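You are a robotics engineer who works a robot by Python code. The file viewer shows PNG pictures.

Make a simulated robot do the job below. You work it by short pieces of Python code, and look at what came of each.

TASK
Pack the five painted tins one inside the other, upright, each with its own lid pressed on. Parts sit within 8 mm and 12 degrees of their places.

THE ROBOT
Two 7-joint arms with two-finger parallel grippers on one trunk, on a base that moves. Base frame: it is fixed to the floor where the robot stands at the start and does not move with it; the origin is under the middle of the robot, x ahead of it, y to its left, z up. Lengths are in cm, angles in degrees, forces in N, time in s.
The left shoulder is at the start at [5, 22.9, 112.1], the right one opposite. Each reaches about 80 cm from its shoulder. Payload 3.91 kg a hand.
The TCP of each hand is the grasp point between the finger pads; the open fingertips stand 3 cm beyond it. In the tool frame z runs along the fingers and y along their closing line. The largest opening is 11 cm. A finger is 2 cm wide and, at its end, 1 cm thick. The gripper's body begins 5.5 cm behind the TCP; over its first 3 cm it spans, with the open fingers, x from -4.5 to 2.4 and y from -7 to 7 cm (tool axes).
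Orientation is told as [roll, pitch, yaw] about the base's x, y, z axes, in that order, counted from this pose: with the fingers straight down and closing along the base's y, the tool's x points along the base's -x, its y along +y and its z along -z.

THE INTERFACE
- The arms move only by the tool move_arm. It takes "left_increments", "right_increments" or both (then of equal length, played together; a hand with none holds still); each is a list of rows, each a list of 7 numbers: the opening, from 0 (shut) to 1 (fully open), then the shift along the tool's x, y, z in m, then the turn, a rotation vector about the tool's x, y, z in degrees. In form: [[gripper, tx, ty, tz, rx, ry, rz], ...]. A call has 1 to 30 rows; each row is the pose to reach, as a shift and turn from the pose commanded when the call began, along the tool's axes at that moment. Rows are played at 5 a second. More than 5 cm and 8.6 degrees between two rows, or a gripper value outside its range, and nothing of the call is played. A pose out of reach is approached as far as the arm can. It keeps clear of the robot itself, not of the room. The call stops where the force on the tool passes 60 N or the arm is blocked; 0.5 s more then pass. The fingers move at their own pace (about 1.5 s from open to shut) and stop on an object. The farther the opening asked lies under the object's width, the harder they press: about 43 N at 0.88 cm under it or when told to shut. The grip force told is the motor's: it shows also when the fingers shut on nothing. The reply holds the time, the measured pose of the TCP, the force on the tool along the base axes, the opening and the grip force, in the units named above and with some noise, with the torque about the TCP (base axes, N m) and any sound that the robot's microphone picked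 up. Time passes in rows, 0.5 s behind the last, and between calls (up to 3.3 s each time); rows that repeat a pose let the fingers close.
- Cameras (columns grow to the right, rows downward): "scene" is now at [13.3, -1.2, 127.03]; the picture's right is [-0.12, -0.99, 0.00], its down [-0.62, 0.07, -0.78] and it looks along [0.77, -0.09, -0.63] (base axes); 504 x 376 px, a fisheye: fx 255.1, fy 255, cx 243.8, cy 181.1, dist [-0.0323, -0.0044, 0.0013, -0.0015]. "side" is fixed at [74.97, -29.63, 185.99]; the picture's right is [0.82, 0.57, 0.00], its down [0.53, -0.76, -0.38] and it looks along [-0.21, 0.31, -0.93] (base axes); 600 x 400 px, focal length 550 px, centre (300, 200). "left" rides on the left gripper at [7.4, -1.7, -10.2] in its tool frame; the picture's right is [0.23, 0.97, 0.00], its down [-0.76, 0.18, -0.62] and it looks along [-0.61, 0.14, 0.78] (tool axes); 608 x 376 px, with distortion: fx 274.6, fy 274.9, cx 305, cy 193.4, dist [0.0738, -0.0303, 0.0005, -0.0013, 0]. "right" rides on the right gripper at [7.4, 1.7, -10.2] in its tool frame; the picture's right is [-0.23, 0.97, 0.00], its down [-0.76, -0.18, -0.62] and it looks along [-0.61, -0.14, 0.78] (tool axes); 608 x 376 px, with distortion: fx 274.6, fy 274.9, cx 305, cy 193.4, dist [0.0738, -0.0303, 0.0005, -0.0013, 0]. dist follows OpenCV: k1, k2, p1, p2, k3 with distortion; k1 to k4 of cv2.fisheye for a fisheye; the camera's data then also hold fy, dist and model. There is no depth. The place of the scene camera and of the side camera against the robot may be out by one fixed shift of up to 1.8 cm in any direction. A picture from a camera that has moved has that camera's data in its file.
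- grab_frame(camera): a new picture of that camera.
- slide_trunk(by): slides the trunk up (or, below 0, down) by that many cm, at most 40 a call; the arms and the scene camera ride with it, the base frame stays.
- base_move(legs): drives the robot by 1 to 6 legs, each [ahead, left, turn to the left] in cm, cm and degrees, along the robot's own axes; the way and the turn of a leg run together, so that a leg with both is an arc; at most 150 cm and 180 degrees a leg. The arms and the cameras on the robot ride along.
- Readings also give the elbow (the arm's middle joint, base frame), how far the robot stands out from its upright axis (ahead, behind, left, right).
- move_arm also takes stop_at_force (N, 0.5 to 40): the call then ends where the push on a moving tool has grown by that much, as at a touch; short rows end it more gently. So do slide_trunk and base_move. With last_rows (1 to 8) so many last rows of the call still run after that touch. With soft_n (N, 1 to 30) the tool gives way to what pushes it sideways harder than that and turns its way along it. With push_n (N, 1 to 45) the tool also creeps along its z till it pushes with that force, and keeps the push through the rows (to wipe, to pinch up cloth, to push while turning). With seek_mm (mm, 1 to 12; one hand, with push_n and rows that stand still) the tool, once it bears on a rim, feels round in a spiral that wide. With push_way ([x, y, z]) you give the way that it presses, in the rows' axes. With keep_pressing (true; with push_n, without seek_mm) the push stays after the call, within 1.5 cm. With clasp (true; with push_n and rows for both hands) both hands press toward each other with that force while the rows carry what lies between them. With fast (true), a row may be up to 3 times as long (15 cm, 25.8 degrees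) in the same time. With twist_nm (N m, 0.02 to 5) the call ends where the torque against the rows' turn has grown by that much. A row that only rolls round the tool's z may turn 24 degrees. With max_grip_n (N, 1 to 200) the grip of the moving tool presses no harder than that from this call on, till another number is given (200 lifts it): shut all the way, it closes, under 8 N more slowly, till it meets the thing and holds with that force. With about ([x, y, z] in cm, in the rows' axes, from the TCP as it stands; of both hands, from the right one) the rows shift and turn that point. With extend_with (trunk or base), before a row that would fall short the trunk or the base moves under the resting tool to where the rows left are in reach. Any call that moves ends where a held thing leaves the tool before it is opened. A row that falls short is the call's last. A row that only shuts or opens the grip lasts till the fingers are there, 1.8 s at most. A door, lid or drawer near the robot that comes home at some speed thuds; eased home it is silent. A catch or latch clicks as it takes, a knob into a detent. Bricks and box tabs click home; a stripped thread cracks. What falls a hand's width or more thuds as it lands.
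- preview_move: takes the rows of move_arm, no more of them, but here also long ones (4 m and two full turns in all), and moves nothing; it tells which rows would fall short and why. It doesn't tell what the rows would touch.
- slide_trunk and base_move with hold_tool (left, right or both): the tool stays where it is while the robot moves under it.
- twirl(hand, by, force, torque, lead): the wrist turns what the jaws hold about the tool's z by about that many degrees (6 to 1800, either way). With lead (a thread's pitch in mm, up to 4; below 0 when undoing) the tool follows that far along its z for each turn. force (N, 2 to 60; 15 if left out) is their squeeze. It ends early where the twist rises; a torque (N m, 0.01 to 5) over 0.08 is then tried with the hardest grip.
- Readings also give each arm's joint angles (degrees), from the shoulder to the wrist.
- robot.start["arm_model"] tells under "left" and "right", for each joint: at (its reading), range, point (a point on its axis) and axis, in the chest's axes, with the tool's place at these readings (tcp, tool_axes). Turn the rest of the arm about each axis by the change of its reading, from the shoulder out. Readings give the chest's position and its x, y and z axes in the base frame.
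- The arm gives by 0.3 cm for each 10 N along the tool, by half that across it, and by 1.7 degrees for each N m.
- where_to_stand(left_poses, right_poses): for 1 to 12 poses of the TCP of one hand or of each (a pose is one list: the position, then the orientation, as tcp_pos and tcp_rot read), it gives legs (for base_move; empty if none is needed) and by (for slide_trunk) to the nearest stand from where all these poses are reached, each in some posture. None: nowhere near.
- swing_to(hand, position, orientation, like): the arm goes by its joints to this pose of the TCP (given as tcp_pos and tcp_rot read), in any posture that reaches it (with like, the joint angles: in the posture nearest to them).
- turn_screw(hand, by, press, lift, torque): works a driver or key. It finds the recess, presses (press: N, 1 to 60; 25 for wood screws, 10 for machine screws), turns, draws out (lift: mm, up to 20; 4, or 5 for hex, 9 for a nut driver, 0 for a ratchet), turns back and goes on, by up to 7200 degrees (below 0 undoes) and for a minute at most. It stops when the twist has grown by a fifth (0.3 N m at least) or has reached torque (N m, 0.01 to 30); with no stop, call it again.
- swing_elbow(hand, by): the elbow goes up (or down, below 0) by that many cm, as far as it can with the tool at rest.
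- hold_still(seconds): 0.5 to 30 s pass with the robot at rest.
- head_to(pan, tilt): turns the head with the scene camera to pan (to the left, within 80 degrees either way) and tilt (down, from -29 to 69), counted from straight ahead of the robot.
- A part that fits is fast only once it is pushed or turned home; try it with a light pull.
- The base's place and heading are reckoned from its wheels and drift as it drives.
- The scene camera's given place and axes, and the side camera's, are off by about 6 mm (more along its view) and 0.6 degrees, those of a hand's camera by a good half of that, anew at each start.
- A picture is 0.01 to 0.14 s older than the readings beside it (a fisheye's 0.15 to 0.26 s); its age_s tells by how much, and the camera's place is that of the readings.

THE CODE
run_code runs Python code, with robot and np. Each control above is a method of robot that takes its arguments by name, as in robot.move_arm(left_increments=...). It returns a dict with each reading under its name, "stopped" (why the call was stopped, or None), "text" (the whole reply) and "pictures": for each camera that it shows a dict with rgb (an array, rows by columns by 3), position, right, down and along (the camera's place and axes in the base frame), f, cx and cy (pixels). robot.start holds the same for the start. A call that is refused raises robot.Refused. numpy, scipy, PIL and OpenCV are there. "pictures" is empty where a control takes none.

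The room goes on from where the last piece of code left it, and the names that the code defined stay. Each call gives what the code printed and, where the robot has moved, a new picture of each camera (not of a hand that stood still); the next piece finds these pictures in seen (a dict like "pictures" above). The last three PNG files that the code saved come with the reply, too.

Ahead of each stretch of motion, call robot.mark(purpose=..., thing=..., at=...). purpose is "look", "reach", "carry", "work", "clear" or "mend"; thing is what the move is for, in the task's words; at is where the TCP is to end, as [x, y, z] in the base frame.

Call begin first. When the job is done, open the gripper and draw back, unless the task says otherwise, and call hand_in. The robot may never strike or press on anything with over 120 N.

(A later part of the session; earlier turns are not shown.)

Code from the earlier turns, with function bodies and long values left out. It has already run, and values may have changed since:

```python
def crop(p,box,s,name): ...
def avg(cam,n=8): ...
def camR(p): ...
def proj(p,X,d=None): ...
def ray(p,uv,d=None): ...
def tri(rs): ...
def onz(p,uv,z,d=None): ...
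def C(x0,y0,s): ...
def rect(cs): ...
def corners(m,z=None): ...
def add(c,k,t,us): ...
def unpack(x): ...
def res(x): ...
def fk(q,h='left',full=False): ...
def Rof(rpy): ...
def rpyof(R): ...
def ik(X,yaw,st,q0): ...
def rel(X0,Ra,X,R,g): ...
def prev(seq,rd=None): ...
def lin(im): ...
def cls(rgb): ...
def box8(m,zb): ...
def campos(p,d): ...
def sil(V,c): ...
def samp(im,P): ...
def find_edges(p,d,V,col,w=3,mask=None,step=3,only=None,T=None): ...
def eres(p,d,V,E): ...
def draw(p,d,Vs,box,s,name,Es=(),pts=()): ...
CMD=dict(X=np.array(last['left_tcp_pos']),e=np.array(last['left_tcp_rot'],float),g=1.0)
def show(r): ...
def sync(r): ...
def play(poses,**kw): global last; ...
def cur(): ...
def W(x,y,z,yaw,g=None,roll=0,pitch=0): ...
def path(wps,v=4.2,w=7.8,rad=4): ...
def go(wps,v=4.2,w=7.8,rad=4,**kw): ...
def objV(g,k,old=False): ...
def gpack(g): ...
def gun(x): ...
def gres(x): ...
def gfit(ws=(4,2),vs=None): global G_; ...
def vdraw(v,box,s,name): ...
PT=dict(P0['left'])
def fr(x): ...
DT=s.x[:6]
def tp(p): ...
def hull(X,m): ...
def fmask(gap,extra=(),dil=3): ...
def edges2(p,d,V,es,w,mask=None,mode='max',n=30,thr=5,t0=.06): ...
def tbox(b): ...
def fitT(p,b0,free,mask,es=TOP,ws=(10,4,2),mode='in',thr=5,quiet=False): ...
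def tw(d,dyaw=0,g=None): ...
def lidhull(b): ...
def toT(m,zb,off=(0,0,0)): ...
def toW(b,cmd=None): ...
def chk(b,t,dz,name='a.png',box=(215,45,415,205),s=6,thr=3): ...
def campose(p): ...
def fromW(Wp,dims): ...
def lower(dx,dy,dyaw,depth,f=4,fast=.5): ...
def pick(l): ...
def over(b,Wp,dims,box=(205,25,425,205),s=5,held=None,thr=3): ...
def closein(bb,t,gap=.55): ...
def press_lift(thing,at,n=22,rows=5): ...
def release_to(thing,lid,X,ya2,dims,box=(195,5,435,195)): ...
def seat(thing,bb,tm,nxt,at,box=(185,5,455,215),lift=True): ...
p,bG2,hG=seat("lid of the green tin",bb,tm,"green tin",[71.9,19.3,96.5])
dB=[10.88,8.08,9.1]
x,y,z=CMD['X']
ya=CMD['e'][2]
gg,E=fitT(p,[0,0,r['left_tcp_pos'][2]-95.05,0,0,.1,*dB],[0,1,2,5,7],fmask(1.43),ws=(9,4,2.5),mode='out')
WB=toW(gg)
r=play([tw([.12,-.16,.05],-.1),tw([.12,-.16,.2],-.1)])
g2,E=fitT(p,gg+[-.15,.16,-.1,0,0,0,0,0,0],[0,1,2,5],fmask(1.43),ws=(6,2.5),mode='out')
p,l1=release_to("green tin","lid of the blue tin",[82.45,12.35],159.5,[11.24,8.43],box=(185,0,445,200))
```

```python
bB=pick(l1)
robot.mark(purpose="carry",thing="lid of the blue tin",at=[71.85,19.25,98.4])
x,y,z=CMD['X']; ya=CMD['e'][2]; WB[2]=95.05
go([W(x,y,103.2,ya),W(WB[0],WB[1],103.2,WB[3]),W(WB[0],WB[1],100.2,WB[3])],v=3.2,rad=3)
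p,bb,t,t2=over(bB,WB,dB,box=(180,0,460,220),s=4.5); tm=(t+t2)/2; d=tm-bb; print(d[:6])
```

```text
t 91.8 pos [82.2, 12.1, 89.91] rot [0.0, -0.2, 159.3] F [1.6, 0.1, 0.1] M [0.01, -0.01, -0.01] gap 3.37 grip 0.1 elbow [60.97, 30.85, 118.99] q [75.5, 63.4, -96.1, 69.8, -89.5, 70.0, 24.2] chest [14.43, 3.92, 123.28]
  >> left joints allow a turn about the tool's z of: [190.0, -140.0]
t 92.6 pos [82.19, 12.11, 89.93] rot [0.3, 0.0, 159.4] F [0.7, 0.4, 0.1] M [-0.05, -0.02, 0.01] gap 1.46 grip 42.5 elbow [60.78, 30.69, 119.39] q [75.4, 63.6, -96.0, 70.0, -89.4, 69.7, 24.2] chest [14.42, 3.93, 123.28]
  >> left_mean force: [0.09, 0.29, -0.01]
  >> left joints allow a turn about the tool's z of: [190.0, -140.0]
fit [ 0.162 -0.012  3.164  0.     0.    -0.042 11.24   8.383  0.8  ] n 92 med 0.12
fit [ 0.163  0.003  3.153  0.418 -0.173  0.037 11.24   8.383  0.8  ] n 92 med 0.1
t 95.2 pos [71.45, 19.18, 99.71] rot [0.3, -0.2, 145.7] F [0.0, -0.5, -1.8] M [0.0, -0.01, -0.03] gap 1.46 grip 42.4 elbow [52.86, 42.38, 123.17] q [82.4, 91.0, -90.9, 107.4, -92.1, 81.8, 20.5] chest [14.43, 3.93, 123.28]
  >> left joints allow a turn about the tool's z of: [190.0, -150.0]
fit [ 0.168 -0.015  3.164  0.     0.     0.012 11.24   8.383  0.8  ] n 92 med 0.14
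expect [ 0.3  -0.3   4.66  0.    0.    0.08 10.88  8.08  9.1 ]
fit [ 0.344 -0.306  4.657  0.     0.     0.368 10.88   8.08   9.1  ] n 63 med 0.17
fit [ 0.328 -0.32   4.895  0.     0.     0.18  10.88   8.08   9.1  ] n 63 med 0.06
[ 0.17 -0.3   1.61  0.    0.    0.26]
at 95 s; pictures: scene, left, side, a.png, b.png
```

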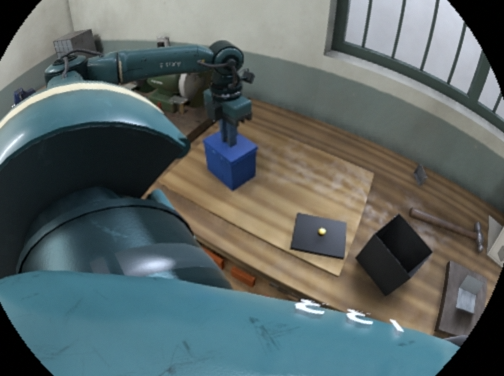

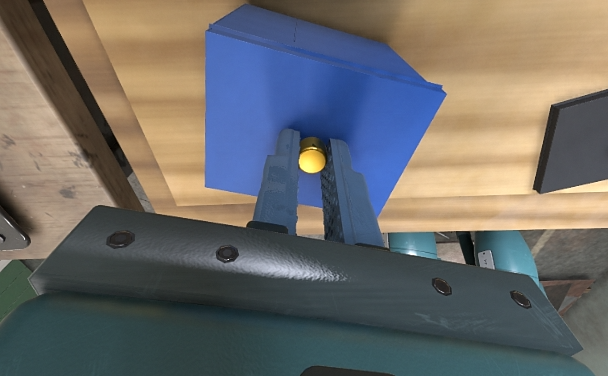

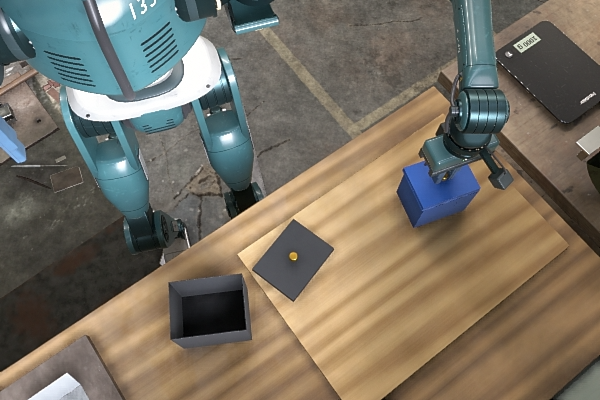

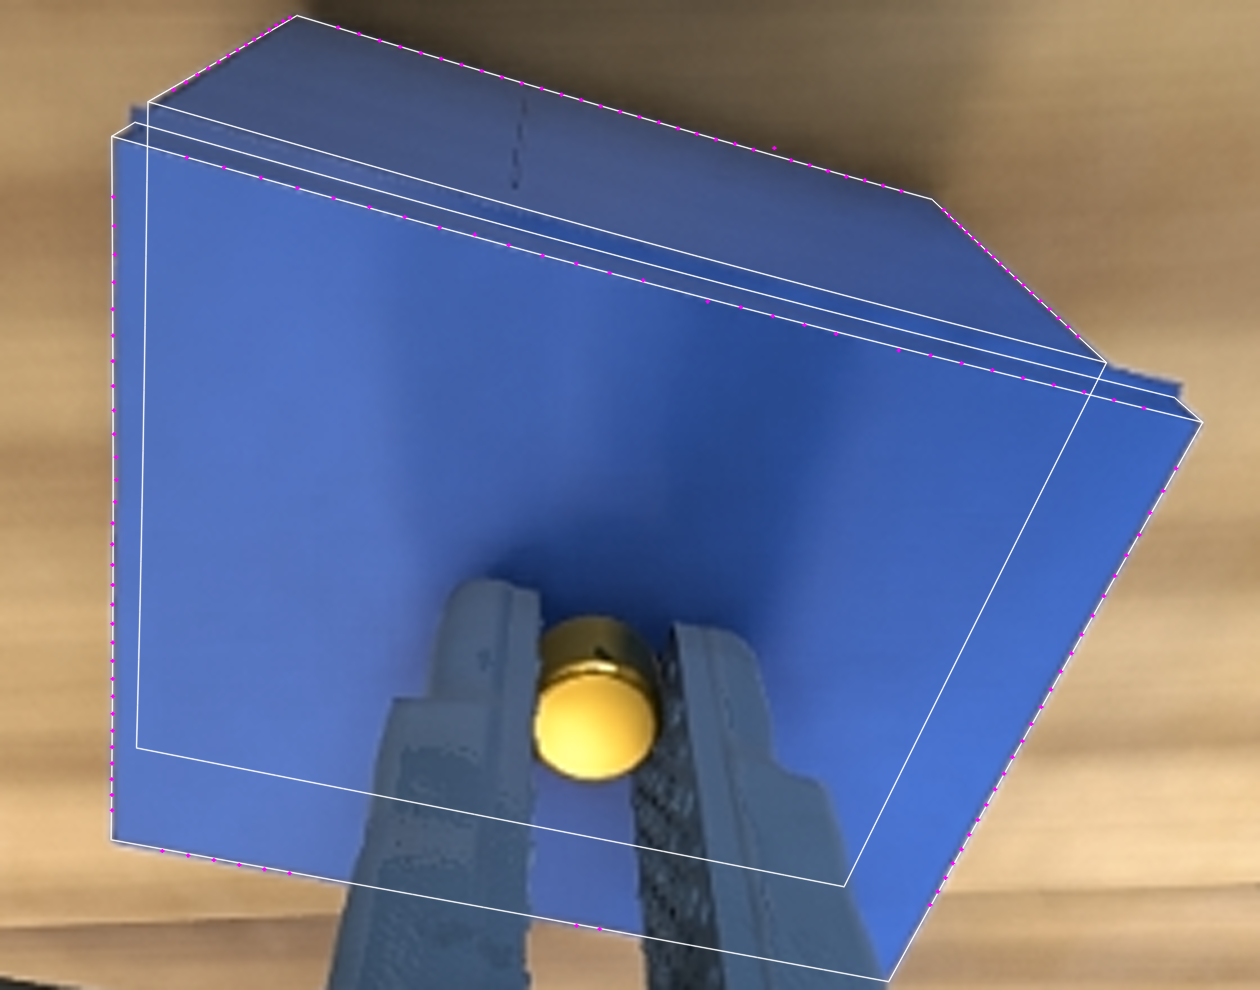

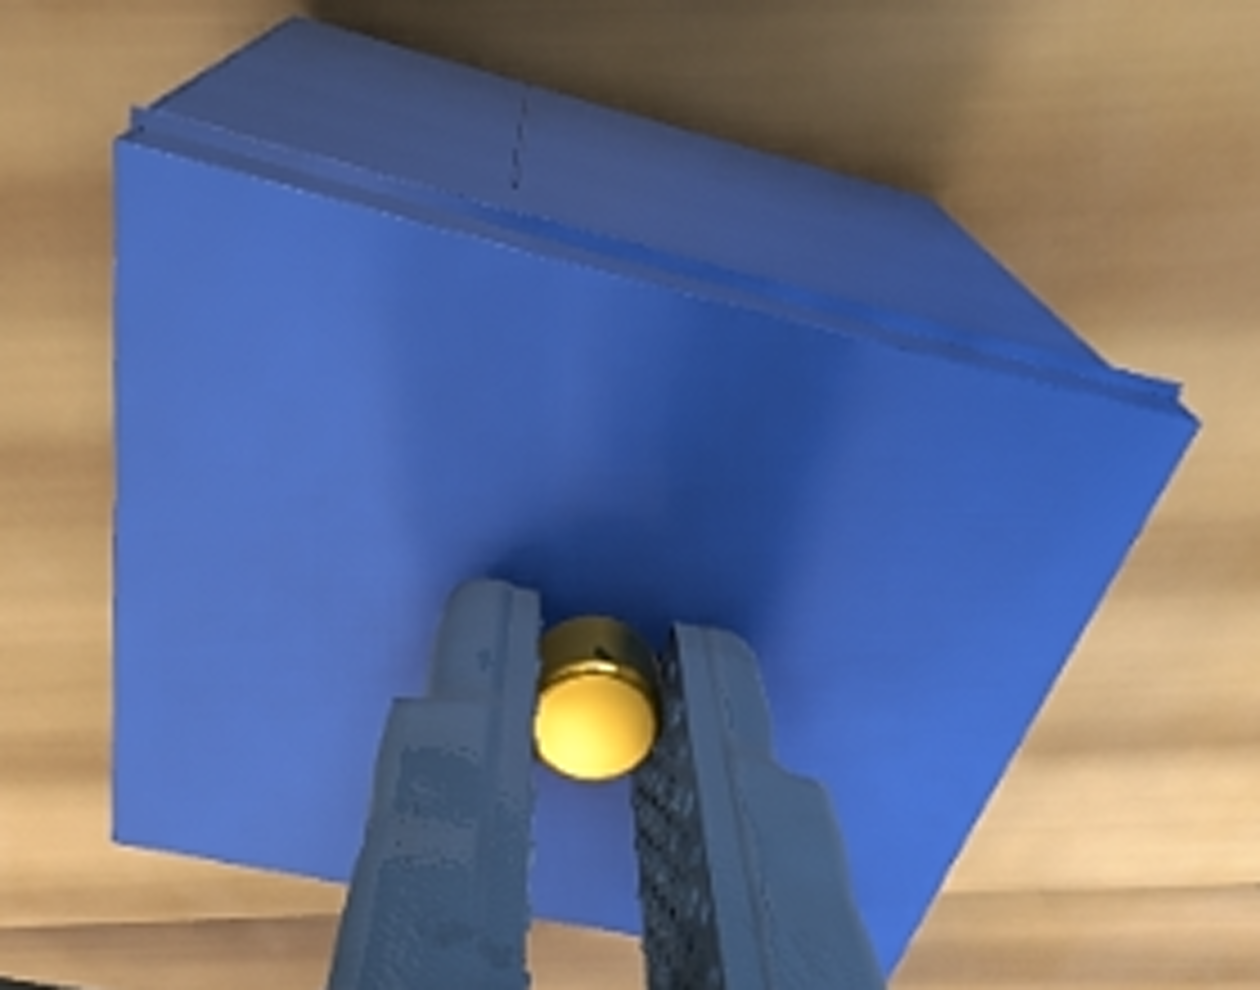

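```python
def trim(bb,tm,b0,dims,dz=.2):
    d=tm-bb; Wn=toW(tm)
    play([tw([(d[0]-.035)*k,(d[1]+.02)*k,dz*k],-d[5]*k) for k in (.5,.9)])
    p,bb,t,t2=over(b0,Wn,dims,box=(170,0,480,230),s=4); tm=(t+t2)/2; print('left over',(tm-bb)[:6]); return bb,tm
bb,tm=trim(bb,tm,bB,dB,.15)
if np.hypot(*(tm-bb)[:2])<.22:
    p,bB2,hB=seat("lid of the blue tin",bb,tm,"blue tin",[51.6,-22.7,98],box=(180,0,460,220))
```

```text
t 96.1 pos [71.63, 19.15, 99.62] rot [0.0, 0.3, 145.2] F [0.0, 0.1, -1.4] M [0.0, -0.01, 0.01] gap 1.46 grip 42.8 elbow [52.89, 42.15, 122.97] q [82.3, 90.8, -90.9, 107.0, -92.5, 81.5, 19.8] chest [14.43, 3.92, 123.28]
  >> left joints allow a turn about the tool's z of: [190.0, -150.0]
fit [ 0.167 -0.015  3.164  0.     0.     0.023 11.24   8.383  0.8  ] n 88 med 0.15
expect [ 0.13 -0.21  4.69  0.    0.   -0.23 10.88  8.08  9.1 ]
fit [ 0.04  -0.032  4.69   0.     0.    -0.306 10.88   8.08   9.1  ] n 58 med 0.11
fit [ 0.044 -0.029  4.634  0.     0.    -0.259 10.88   8.08   9.1  ] n 58 med 0.11
left over [-0.12 -0.02  1.5   0.    0.   -0.31]
t 98.6 pos [71.66, 19.33, 98.36] rot [0.2, 0.0, 145.5] F [0.9, -0.4, 0.8] M [-0.06, 0.01, 0.0] gap 1.46 grip 42.3 elbow [52.66, 42.29, 122.89] q [80.7, 90.7, -91.8, 106.7, -93.0, 79.2, 19.9] chest [14.43, 3.91, 123.28]
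  >> left joints allow a turn about the tool's z of: [190.0, -150.0]
  >> stopped in row 9 (left hand): the force on the tool changed by as much as was asked; the commanded pose now lies on the row's line, as far along as the tool got
went 1.2600000000000051 of 1.398593811644854
fit [ 0.167  0.004  3.163  0.445 -0.188  0.074 11.24   8.383  0.8  ] n 85 med 0.08
fit [ 0.23  -0.041  3.402  0.     0.    -0.093 10.88   8.08   9.1  ] n 59 med 0.07
t 99.7 pos [71.62, 19.3, 98.12] rot [-0.1, 0.5, 145.7] F [1.0, 1.8, 20.6] M [0.05, 0.04, 0.03] gap 1.46 grip 43.2 elbow [52.66, 42.29, 122.89] q [80.2, 90.7, -91.8, 106.6, -93.5, 78.3, 20.0] chest [14.35, 3.88, 123.4]
  >> left_mean force: [1.63, 1.47, 14.13]
  >> left joints allow a turn about the tool's z of: [190.0, -150.0]
  >> heard: snap
t 101.1 pos [71.6, 19.39, 99.25] rot [0.2, 0.0, 145.5] F [0.3, -0.4, -9.6] M [0.0, 0.01, -0.03] gap 1.46 grip 43.0 elbow [52.44, 42.15, 123.2] q [80.9, 91.1, -90.2, 107.2, -92.5, 80.9, 19.9] chest [14.57, 3.83, 123.4]
  >> left joints allow a turn about the tool's z of: [190.0, -150.0]
fit [ 0.165  0.009  3.163  0.263 -0.296  0.154 11.24   8.383  0.8  ] n 84 med 0.08
fit [ 0.184 -0.006  3.283  0.     0.    -0.001 10.88   8.08   9.1  ] n 58 med 0.04
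at 101 s; pictures: scene, left, side, b.png, a.png
```

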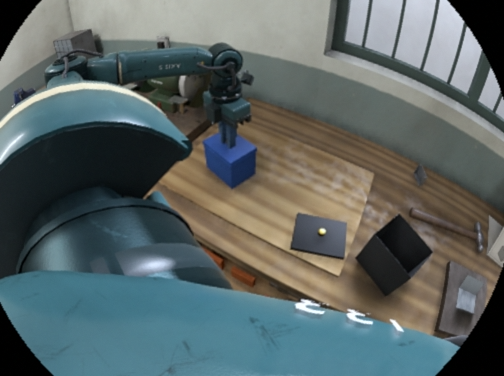

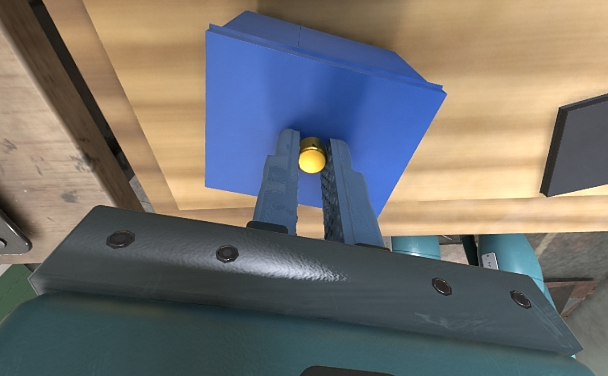

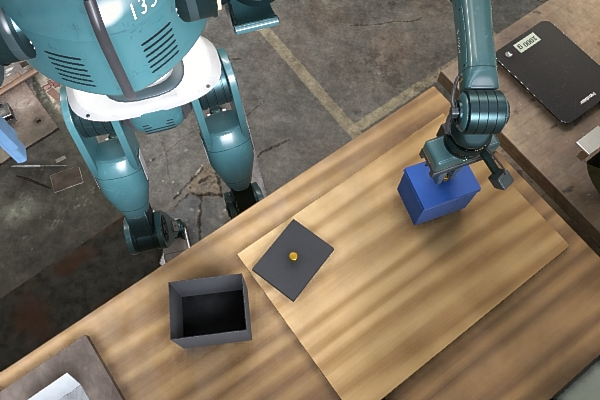

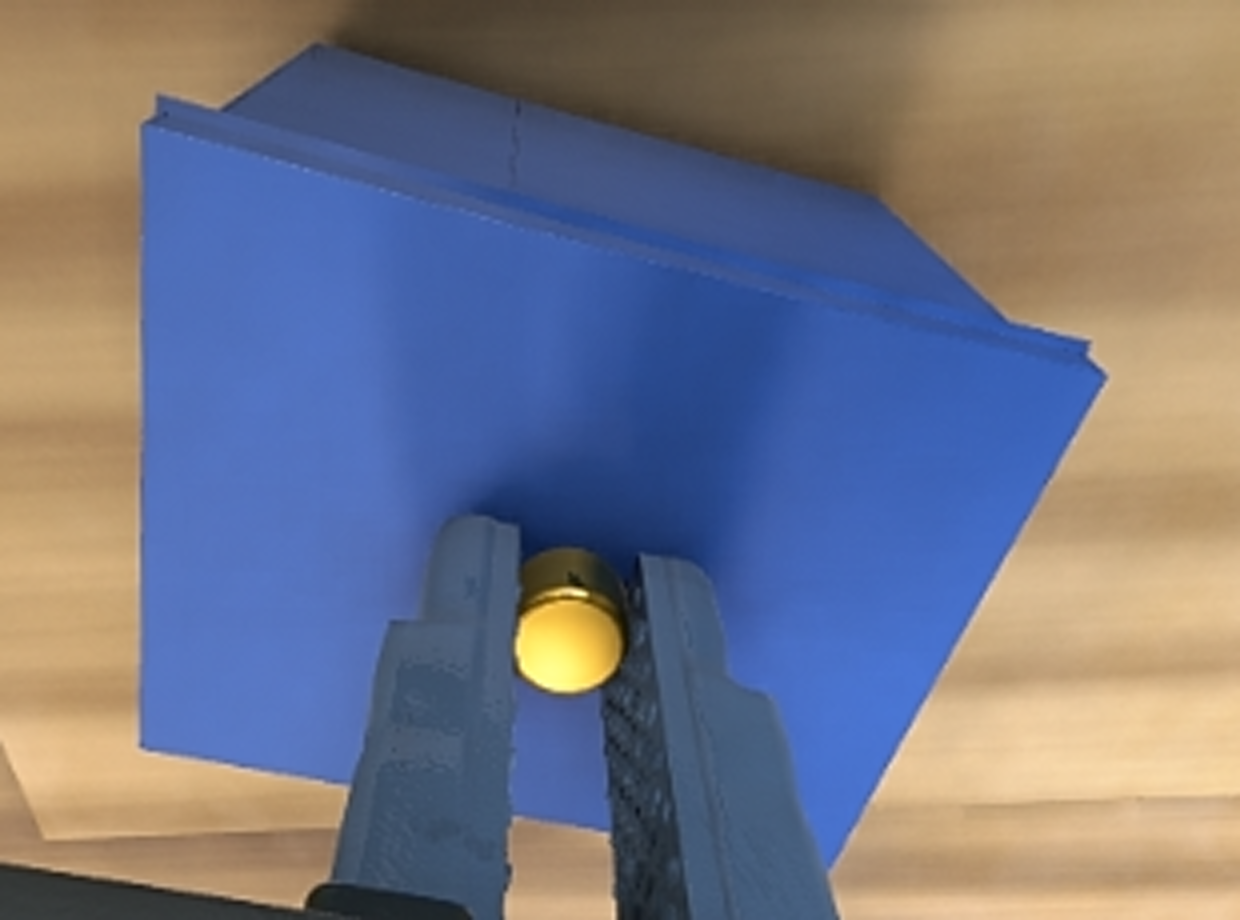

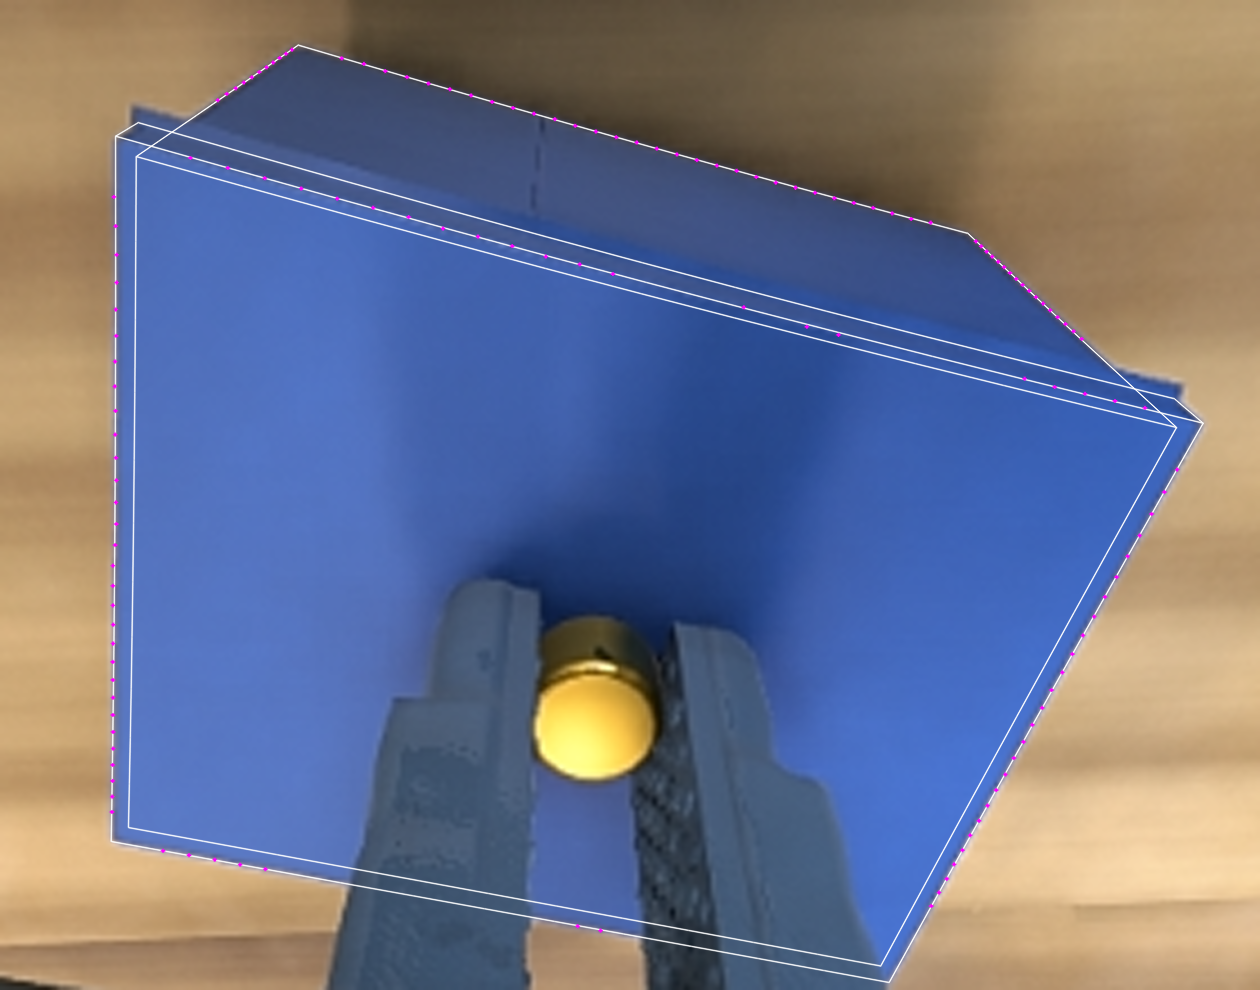

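```python
WK=np.array([51.65,-22.7,96.25,132.1]); dK=[12.2,9.4,11.1]
x,y,z=CMD['X']; ya=CMD['e'][2]
tx,ty=(WK[:3]-Rof([0,0,WK[3]])@[.18,0,0])[:2]
print(prev([([x,y,103],ya),([59,-7.5,111.8],137),([tx,ty,111.8],132.1),([tx,ty,97],132.1)]))
go([W(x,y,103,ya),W(59,-7.5,111.8,137),W(tx,ty,111.8,WK[3]),W(tx,ty,110.0,WK[3])],v=2.3,w=6,rad=3)
p,bb,t,t2=over(bB2,WK,dK,held=hB,box=(195,0,455,200))
```

```text
every row is in reach
t 106.9 pos [51.61, -22.94, 110.09] rot [0.0, 0.0, 132.5] F [-1.0, -0.4, -9.5] M [-0.02, 0.02, 0.02] gap 1.46 grip 42.8 elbow [60.7, 5.42, 125.35] q [93.6, 16.7, -83.9, 89.5, -86.6, 97.1, 63.9] chest [14.44, 3.73, 123.07]
  >> left joints allow a turn about the tool's z of: [230.0, -110.0]
fit [ 0.135  0.013  3.163  0.263 -0.296  0.1   11.24   8.383  0.8  ] n 91 med 0.11
expect [-0.15 -0.19 13.84  0.    0.    0.4  12.2   9.4  11.1 ]
fit [ 0.126 -0.196 13.84   0.     0.     1.635 12.2    9.4   11.1  ] n 26 med 0.07
fit [ 0.094 -0.209 14.129  0.     0.     1.237 12.2    9.4   11.1  ] n 25 med 0.07
at 107 s; pictures: scene, left, side, a.png, b.png
```

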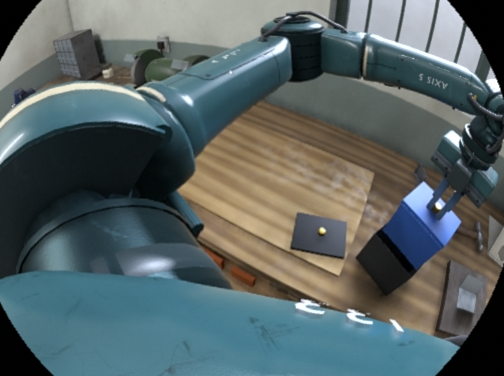

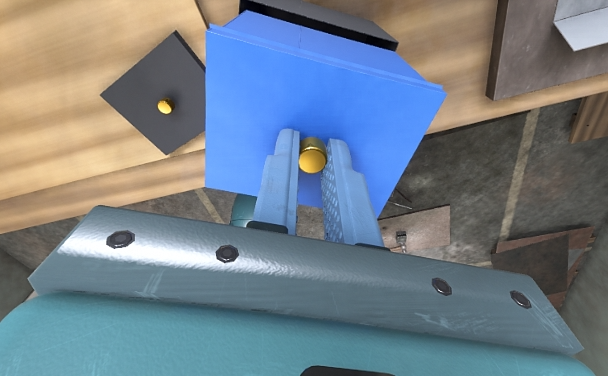

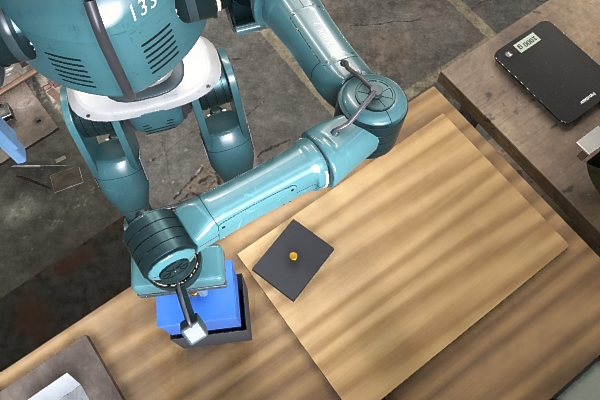

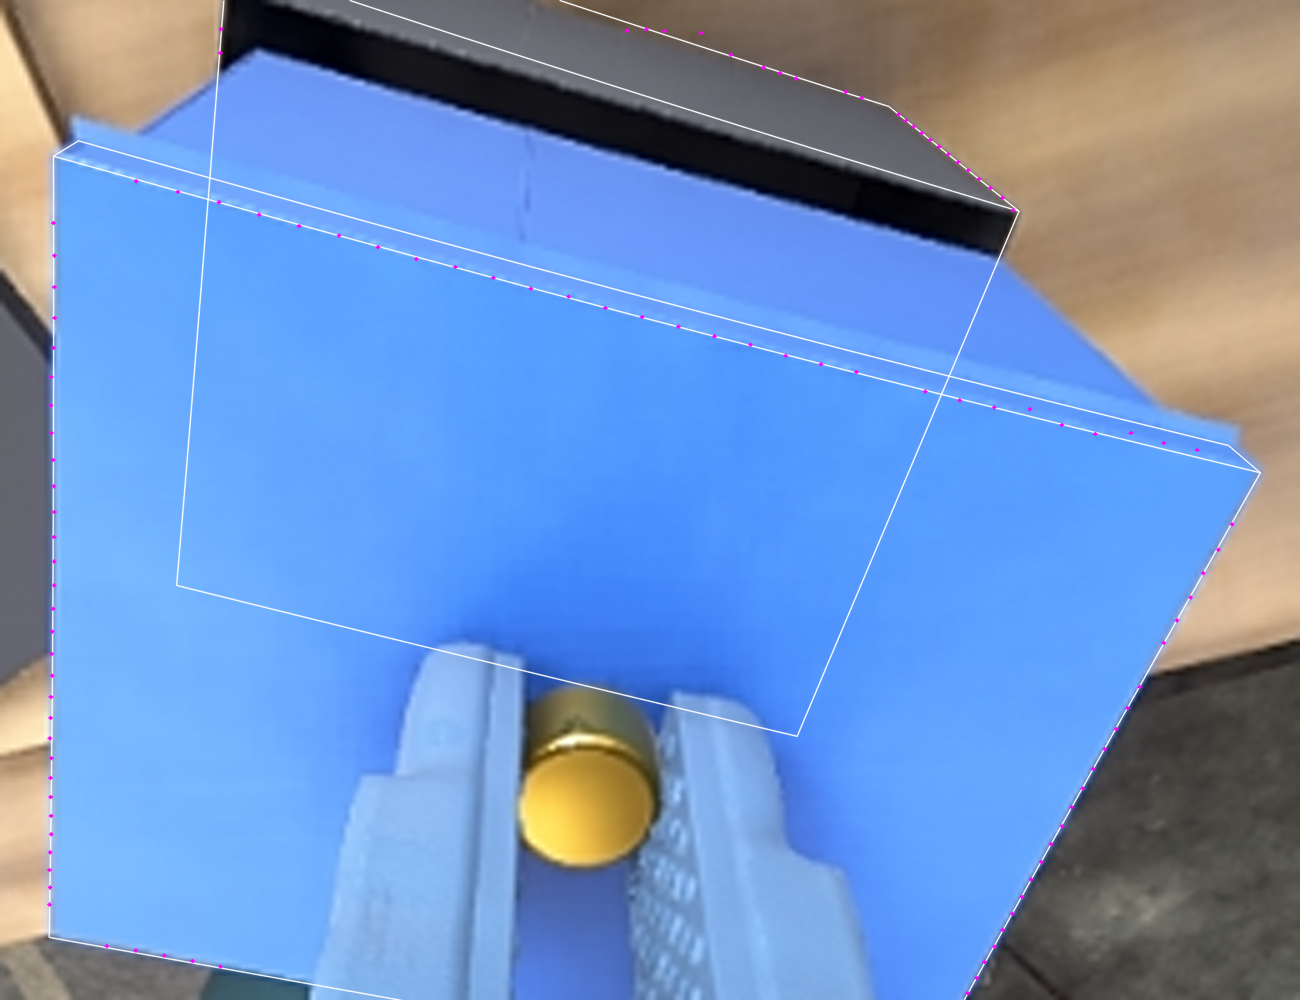

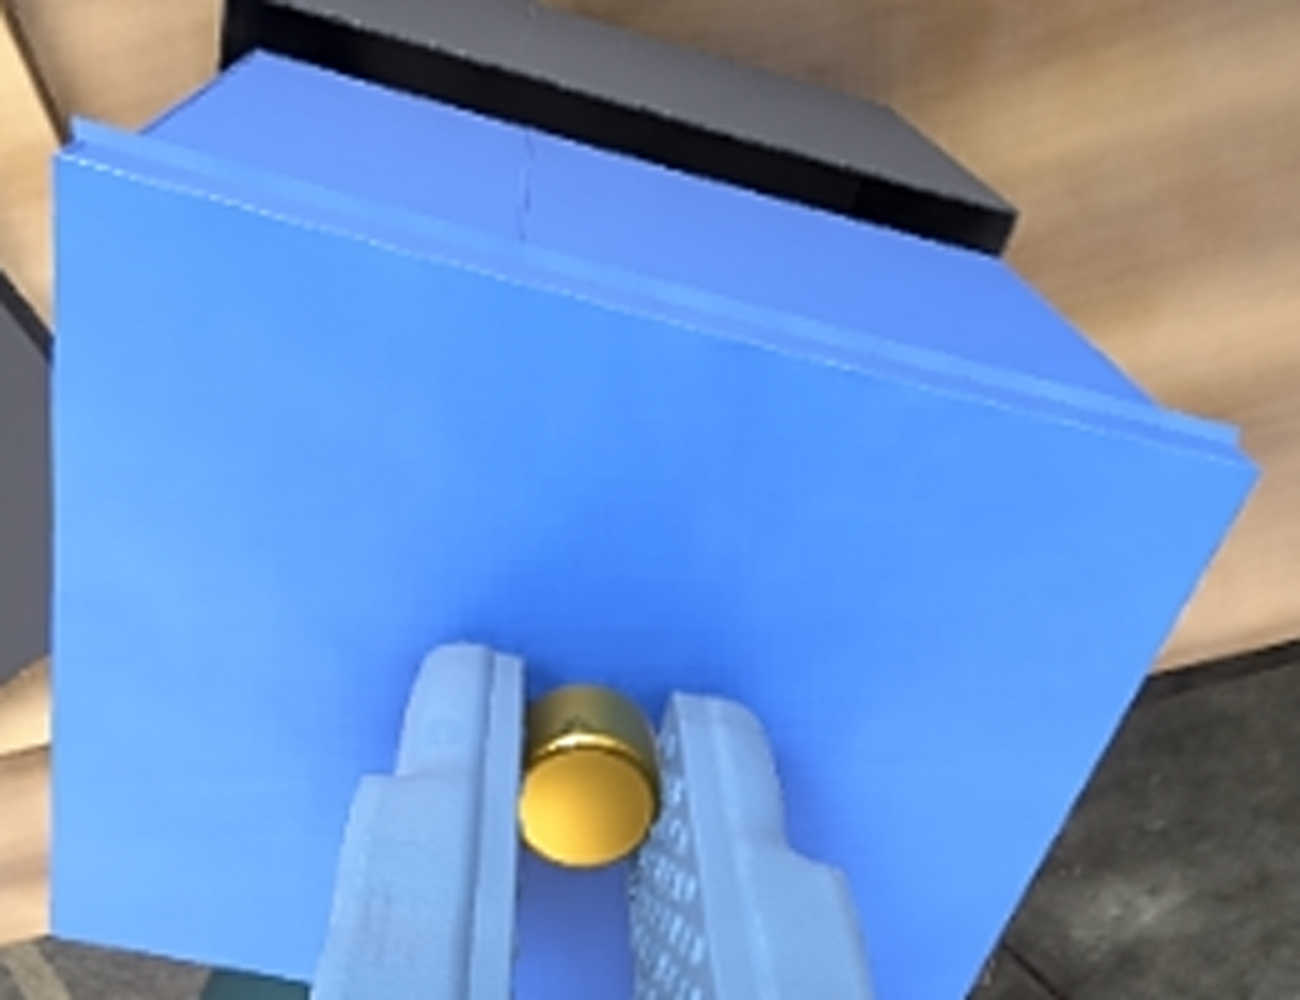

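```python
k5=C(195,0,5); a,b=[onz(PT,k5(*u),13.95,DT) for u in [(272,0),(1012,217)]]; print(a,b)
rz=np.degrees(np.arctan2(-(b-a)[0],(b-a)[1])); cx=(a[0]+b[0])/2+.1-4.7; print(rz,cx)
assert abs(rz)<1.5 and abs(cx-.15)<.4
WK=toW(np.r_[cx,-.2,13.95,0,0,rz]); print(WK)
r=play([tw([cx-.15,-.19,z],-rz) for z in [.2]+list(np.arange(.5,8.6,.5))],stop_at_force=6)
p,bb,t,t2=over(bB2,WK,dK,box=(180,0,470,220),s=4.5); tm=(t+t2)/2; print((tm-bb)[:6])
```

```text
[ 4.64 -5.52 13.95] [ 4.58  5.87 13.95]
0.30693962014915954 0.012251200914908722
[ 51.77 -22.81  96.14 132.19]
t 110.9 pos [51.85, -22.27, 101.8] rot [0.0, 0.0, 132.0] F [0.3, -0.9, -8.6] M [0.01, -0.01, 0.0] gap 1.46 grip 43.1 elbow [60.95, 6.32, 120.98] q [86.0, 18.0, -89.1, 91.4, -93.7, 89.8, 63.5] chest [14.45, 3.73, 123.07]
  >> left joints allow a turn about the tool's z of: [230.0, -110.0]
fit [ 0.137  0.013  3.163  0.263 -0.296  0.07  11.24   8.383  0.8  ] n 93 med 0.14
expect [ 0.35  0.43  5.66  0.    0.   -0.19 12.2   9.4  11.1 ]
fit [ 0.311  0.234  5.66   0.     0.    -0.131 12.2    9.4   11.1  ] n 48 med 0.08
fit [ 0.312  0.248  5.728  0.     0.    -0.067 12.2    9.4   11.1  ] n 48 med 0.06
[ 0.17  0.23  2.53 -0.26  0.3  -0.17]
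at 111 s; pictures: scene, left, side, a.png, b.png
```

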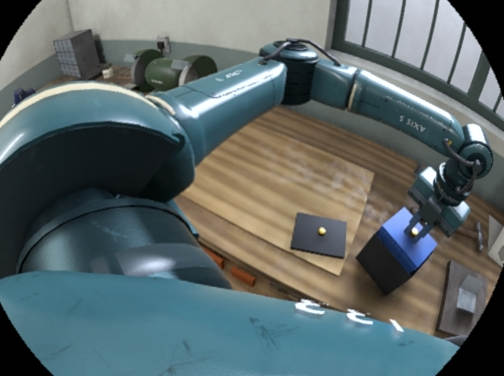

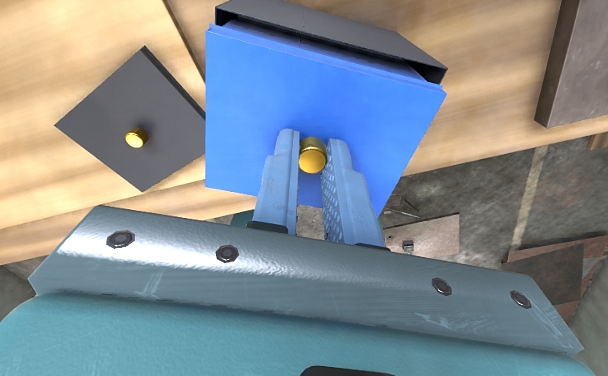

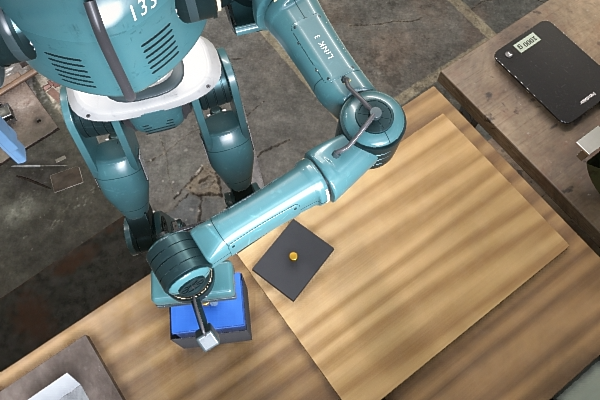

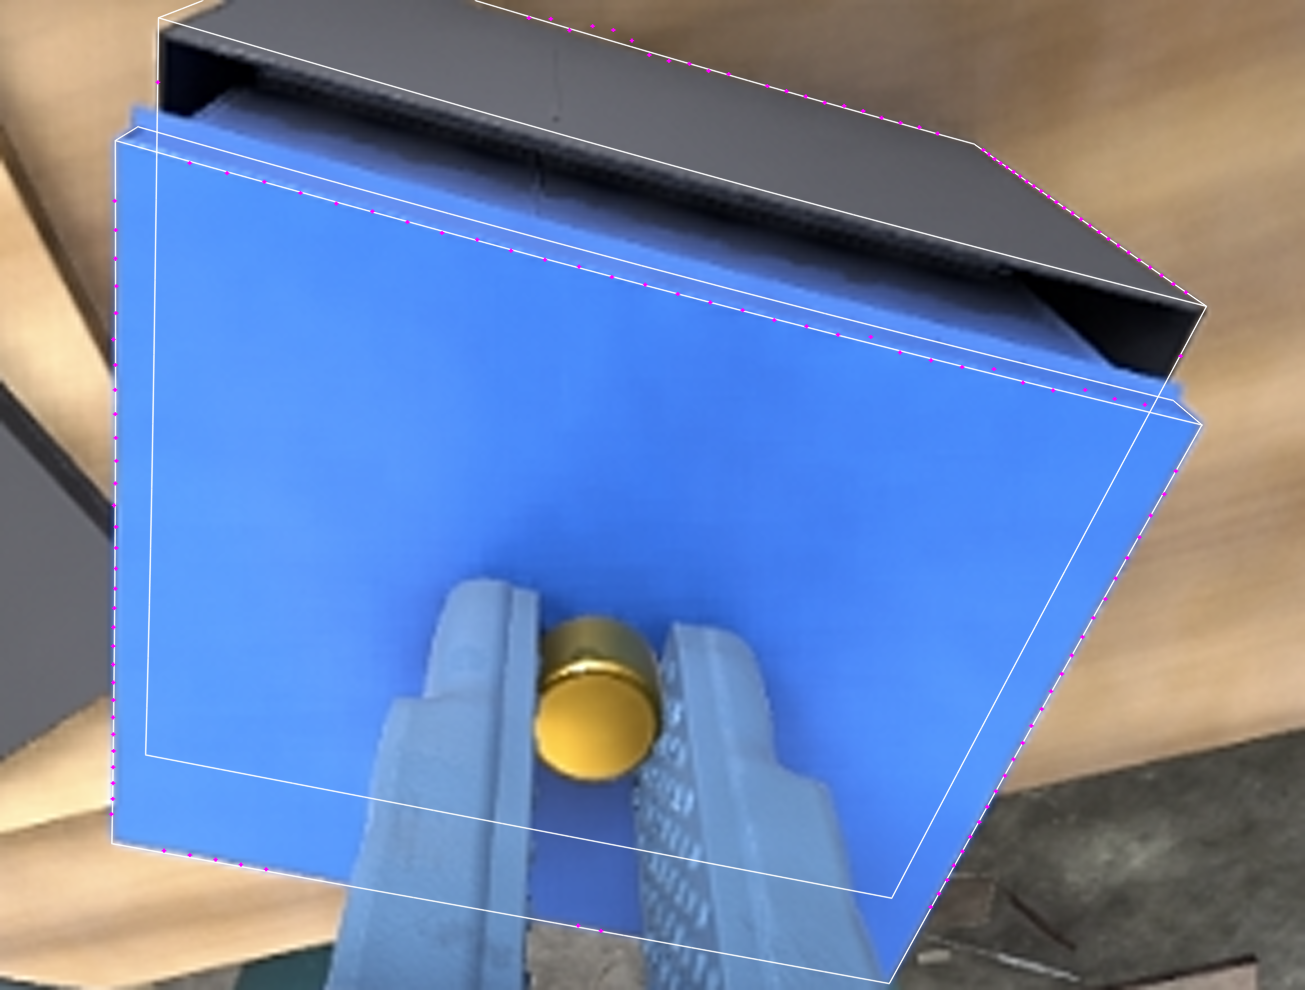

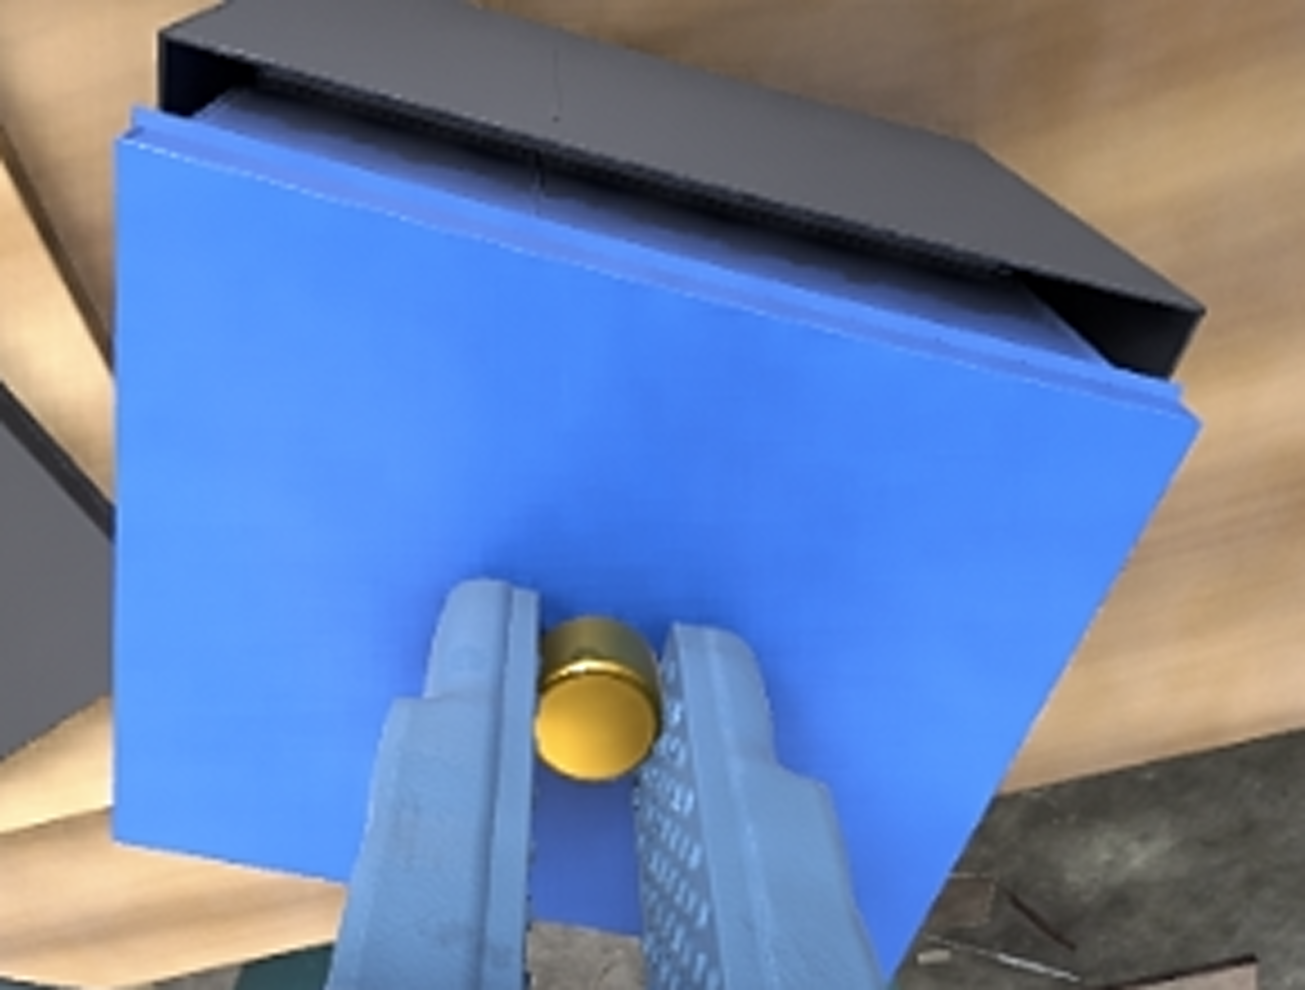

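```python
k45=C(180,0,4.5); a,b=[onz(PT,k45(*u),5.7,DT) for u in [(158,32),(1206,310)]]; print(a,b)
rz=np.degrees(np.arctan2(-(b-a)[0],(b-a)[1])); cx=(a[0]+b[0])/2-4.7; cy=(a[1]+b[1])/2-4.7*np.radians(rz); print(rz,cx,cy)
assert abs(rz)<1.5 and abs(cx-.15)<.4 and abs(cy)<.45
r=lower(.8*(cx-.15),.8*cy,-.8*rz,4.5,f=10)
p=avg('left',5)[0]
gg,E=fitT(p,[.15,0,r['left_tcp_pos'][2]-96.12,0,0,0,*dK],[0,1,2,5,7],fmask(1.43),ws=(9,4,2.5),mode='out')
draw(tp(p),DT,[tbox(gg)],(160,0,490,240),4,'a.png',[E])
```

```text
[ 4.88 -5.85  5.7 ] [4.98 6.35 5.7 ]
-0.4720569737276764 0.23245596381234623 0.29112454545659155
t 114.4 pos [51.49, -22.65, 97.39] rot [0.0, 0.0, 132.5] F [-0.6, 0.2, -7.5] M [-0.04, 0.02, -0.04] gap 1.46 grip 42.7 elbow [60.56, 5.93, 119.11] q [82.5, 17.0, -92.7, 89.5, -97.1, 85.1, 63.6] chest [14.45, 3.75, 123.31]
  >> left joints allow a turn about the tool's z of: [230.0, -110.0]
  >> stopped in row 14 (left hand): the force on the tool changed by as much as was asked; the commanded pose now lies on the row's line, as far along as the tool got
fit [ 0.11  -0.032  1.309  0.     0.     0.17  12.2    9.365 11.1  ] n 94 med 0.13
at 114 s; pictures: scene, left, side, a.png
```

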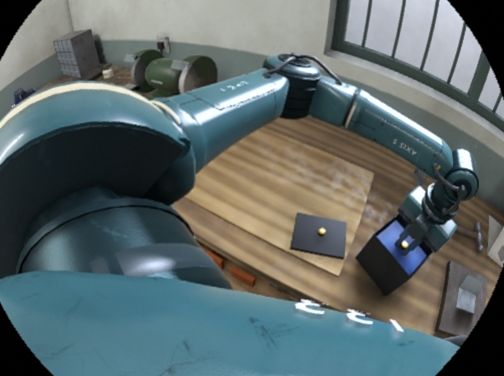

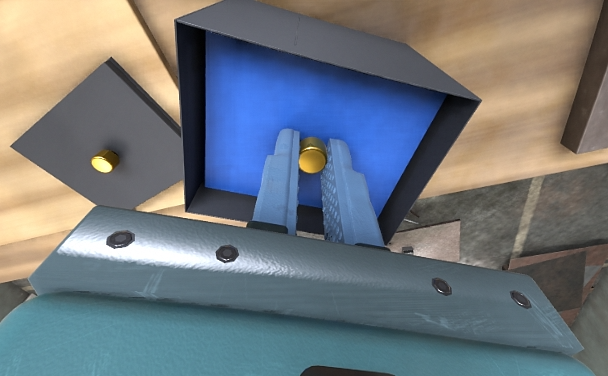

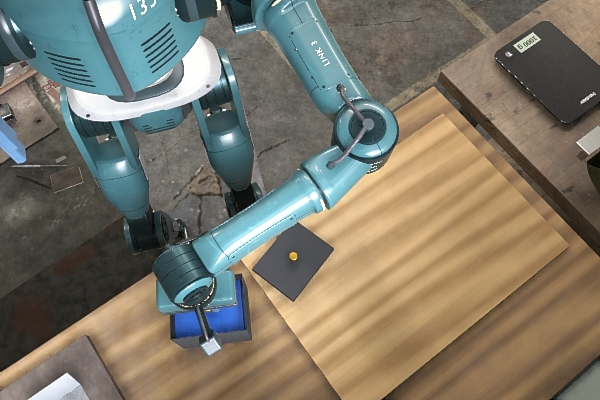

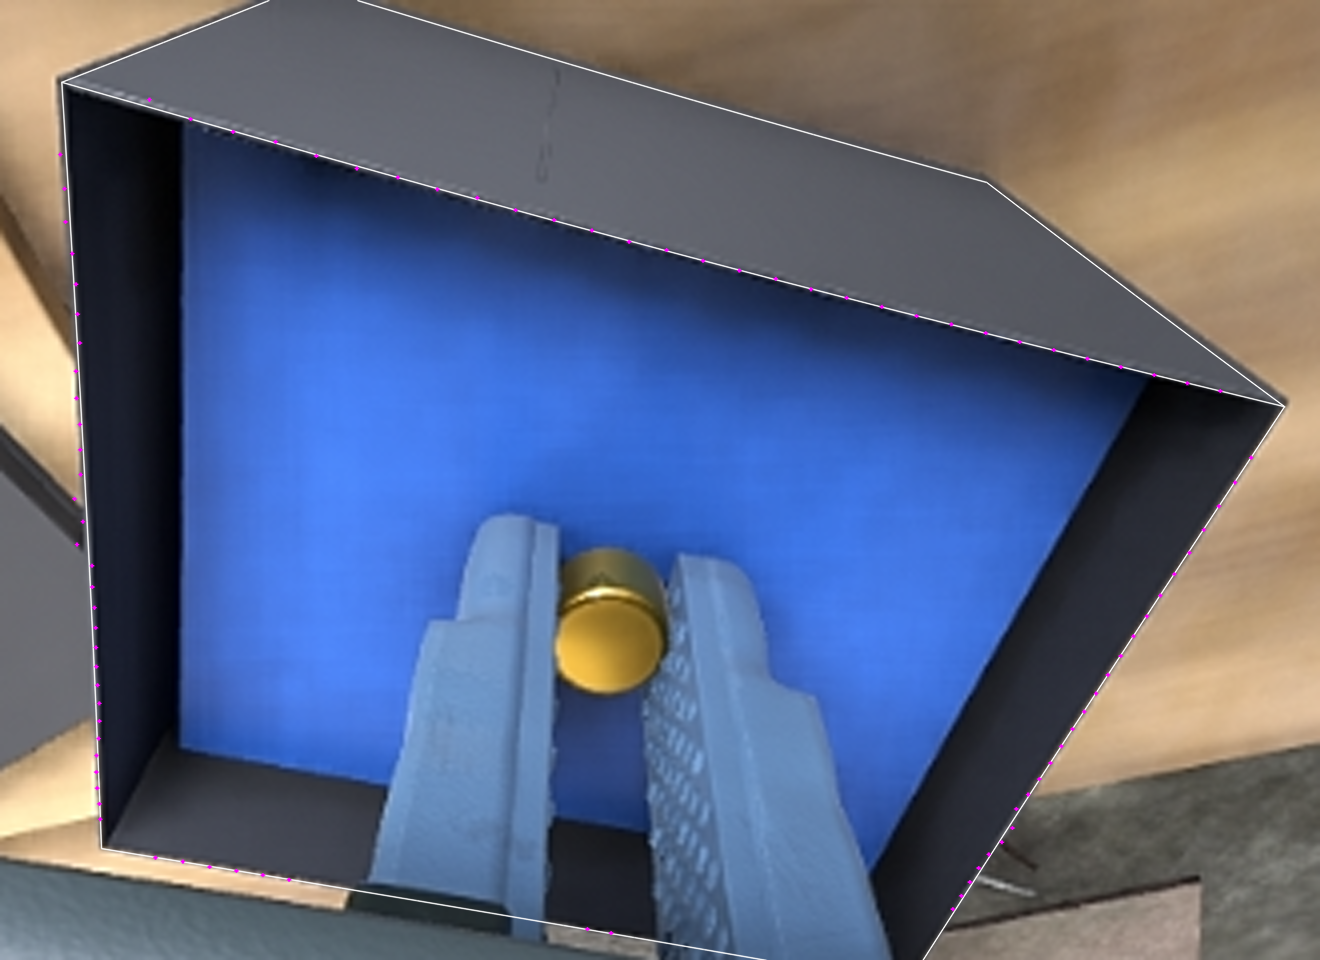

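```python
gg[0]+=.03; WK=toW(gg); print(WK)
p,l1=release_to("blue tin","lid of the black tin",[56.85,-5.85],177.6,[12.56,9.74],box=(175,0,455,210))
```

```text
[ 51.61 -22.73  96.08 132.33]
t 115.6 pos [51.48, -22.65, 97.37] rot [0.0, 0.0, 132.5] F [0.2, 0.4, 2.5] M [0.03, -0.05, 0.01] gap 3.25 grip 0.1 elbow [60.51, 5.79, 119.45] q [82.4, 17.0, -92.7, 89.3, -97.1, 85.1, 63.5] chest [14.41, 3.79, 123.32]
  >> left_mean force: [-0.17, 0.24, -1.12]
  >> left joints allow a turn about the tool's z of: [230.0, -110.0]
t 118.2 pos [57.2, -5.79, 93.2] rot [-0.1, 0.0, 177.4] F [-0.2, 0.1, 0.4] M [0.01, 0.0, 0.02] gap 3.25 grip 0.1 elbow [62.72, 23.03, 117.87] q [75.8, 48.9, -94.5, 113.7, -104.7, 80.1, 102.1] chest [14.42, 3.77, 123.35]
  >> left joints allow a turn about the tool's z of: [270.0, -70.0]
fit [-0.04   0.074  6.43   0.     0.    -0.311 12.56   9.74   0.8  ] n 94 med 0.15
fit [-0.154  0.075  6.451  0.     0.    -0.316 12.56   9.974  0.8  ] n 93 med 0.06
at 118 s; pictures: scene, left, side, a.png
```

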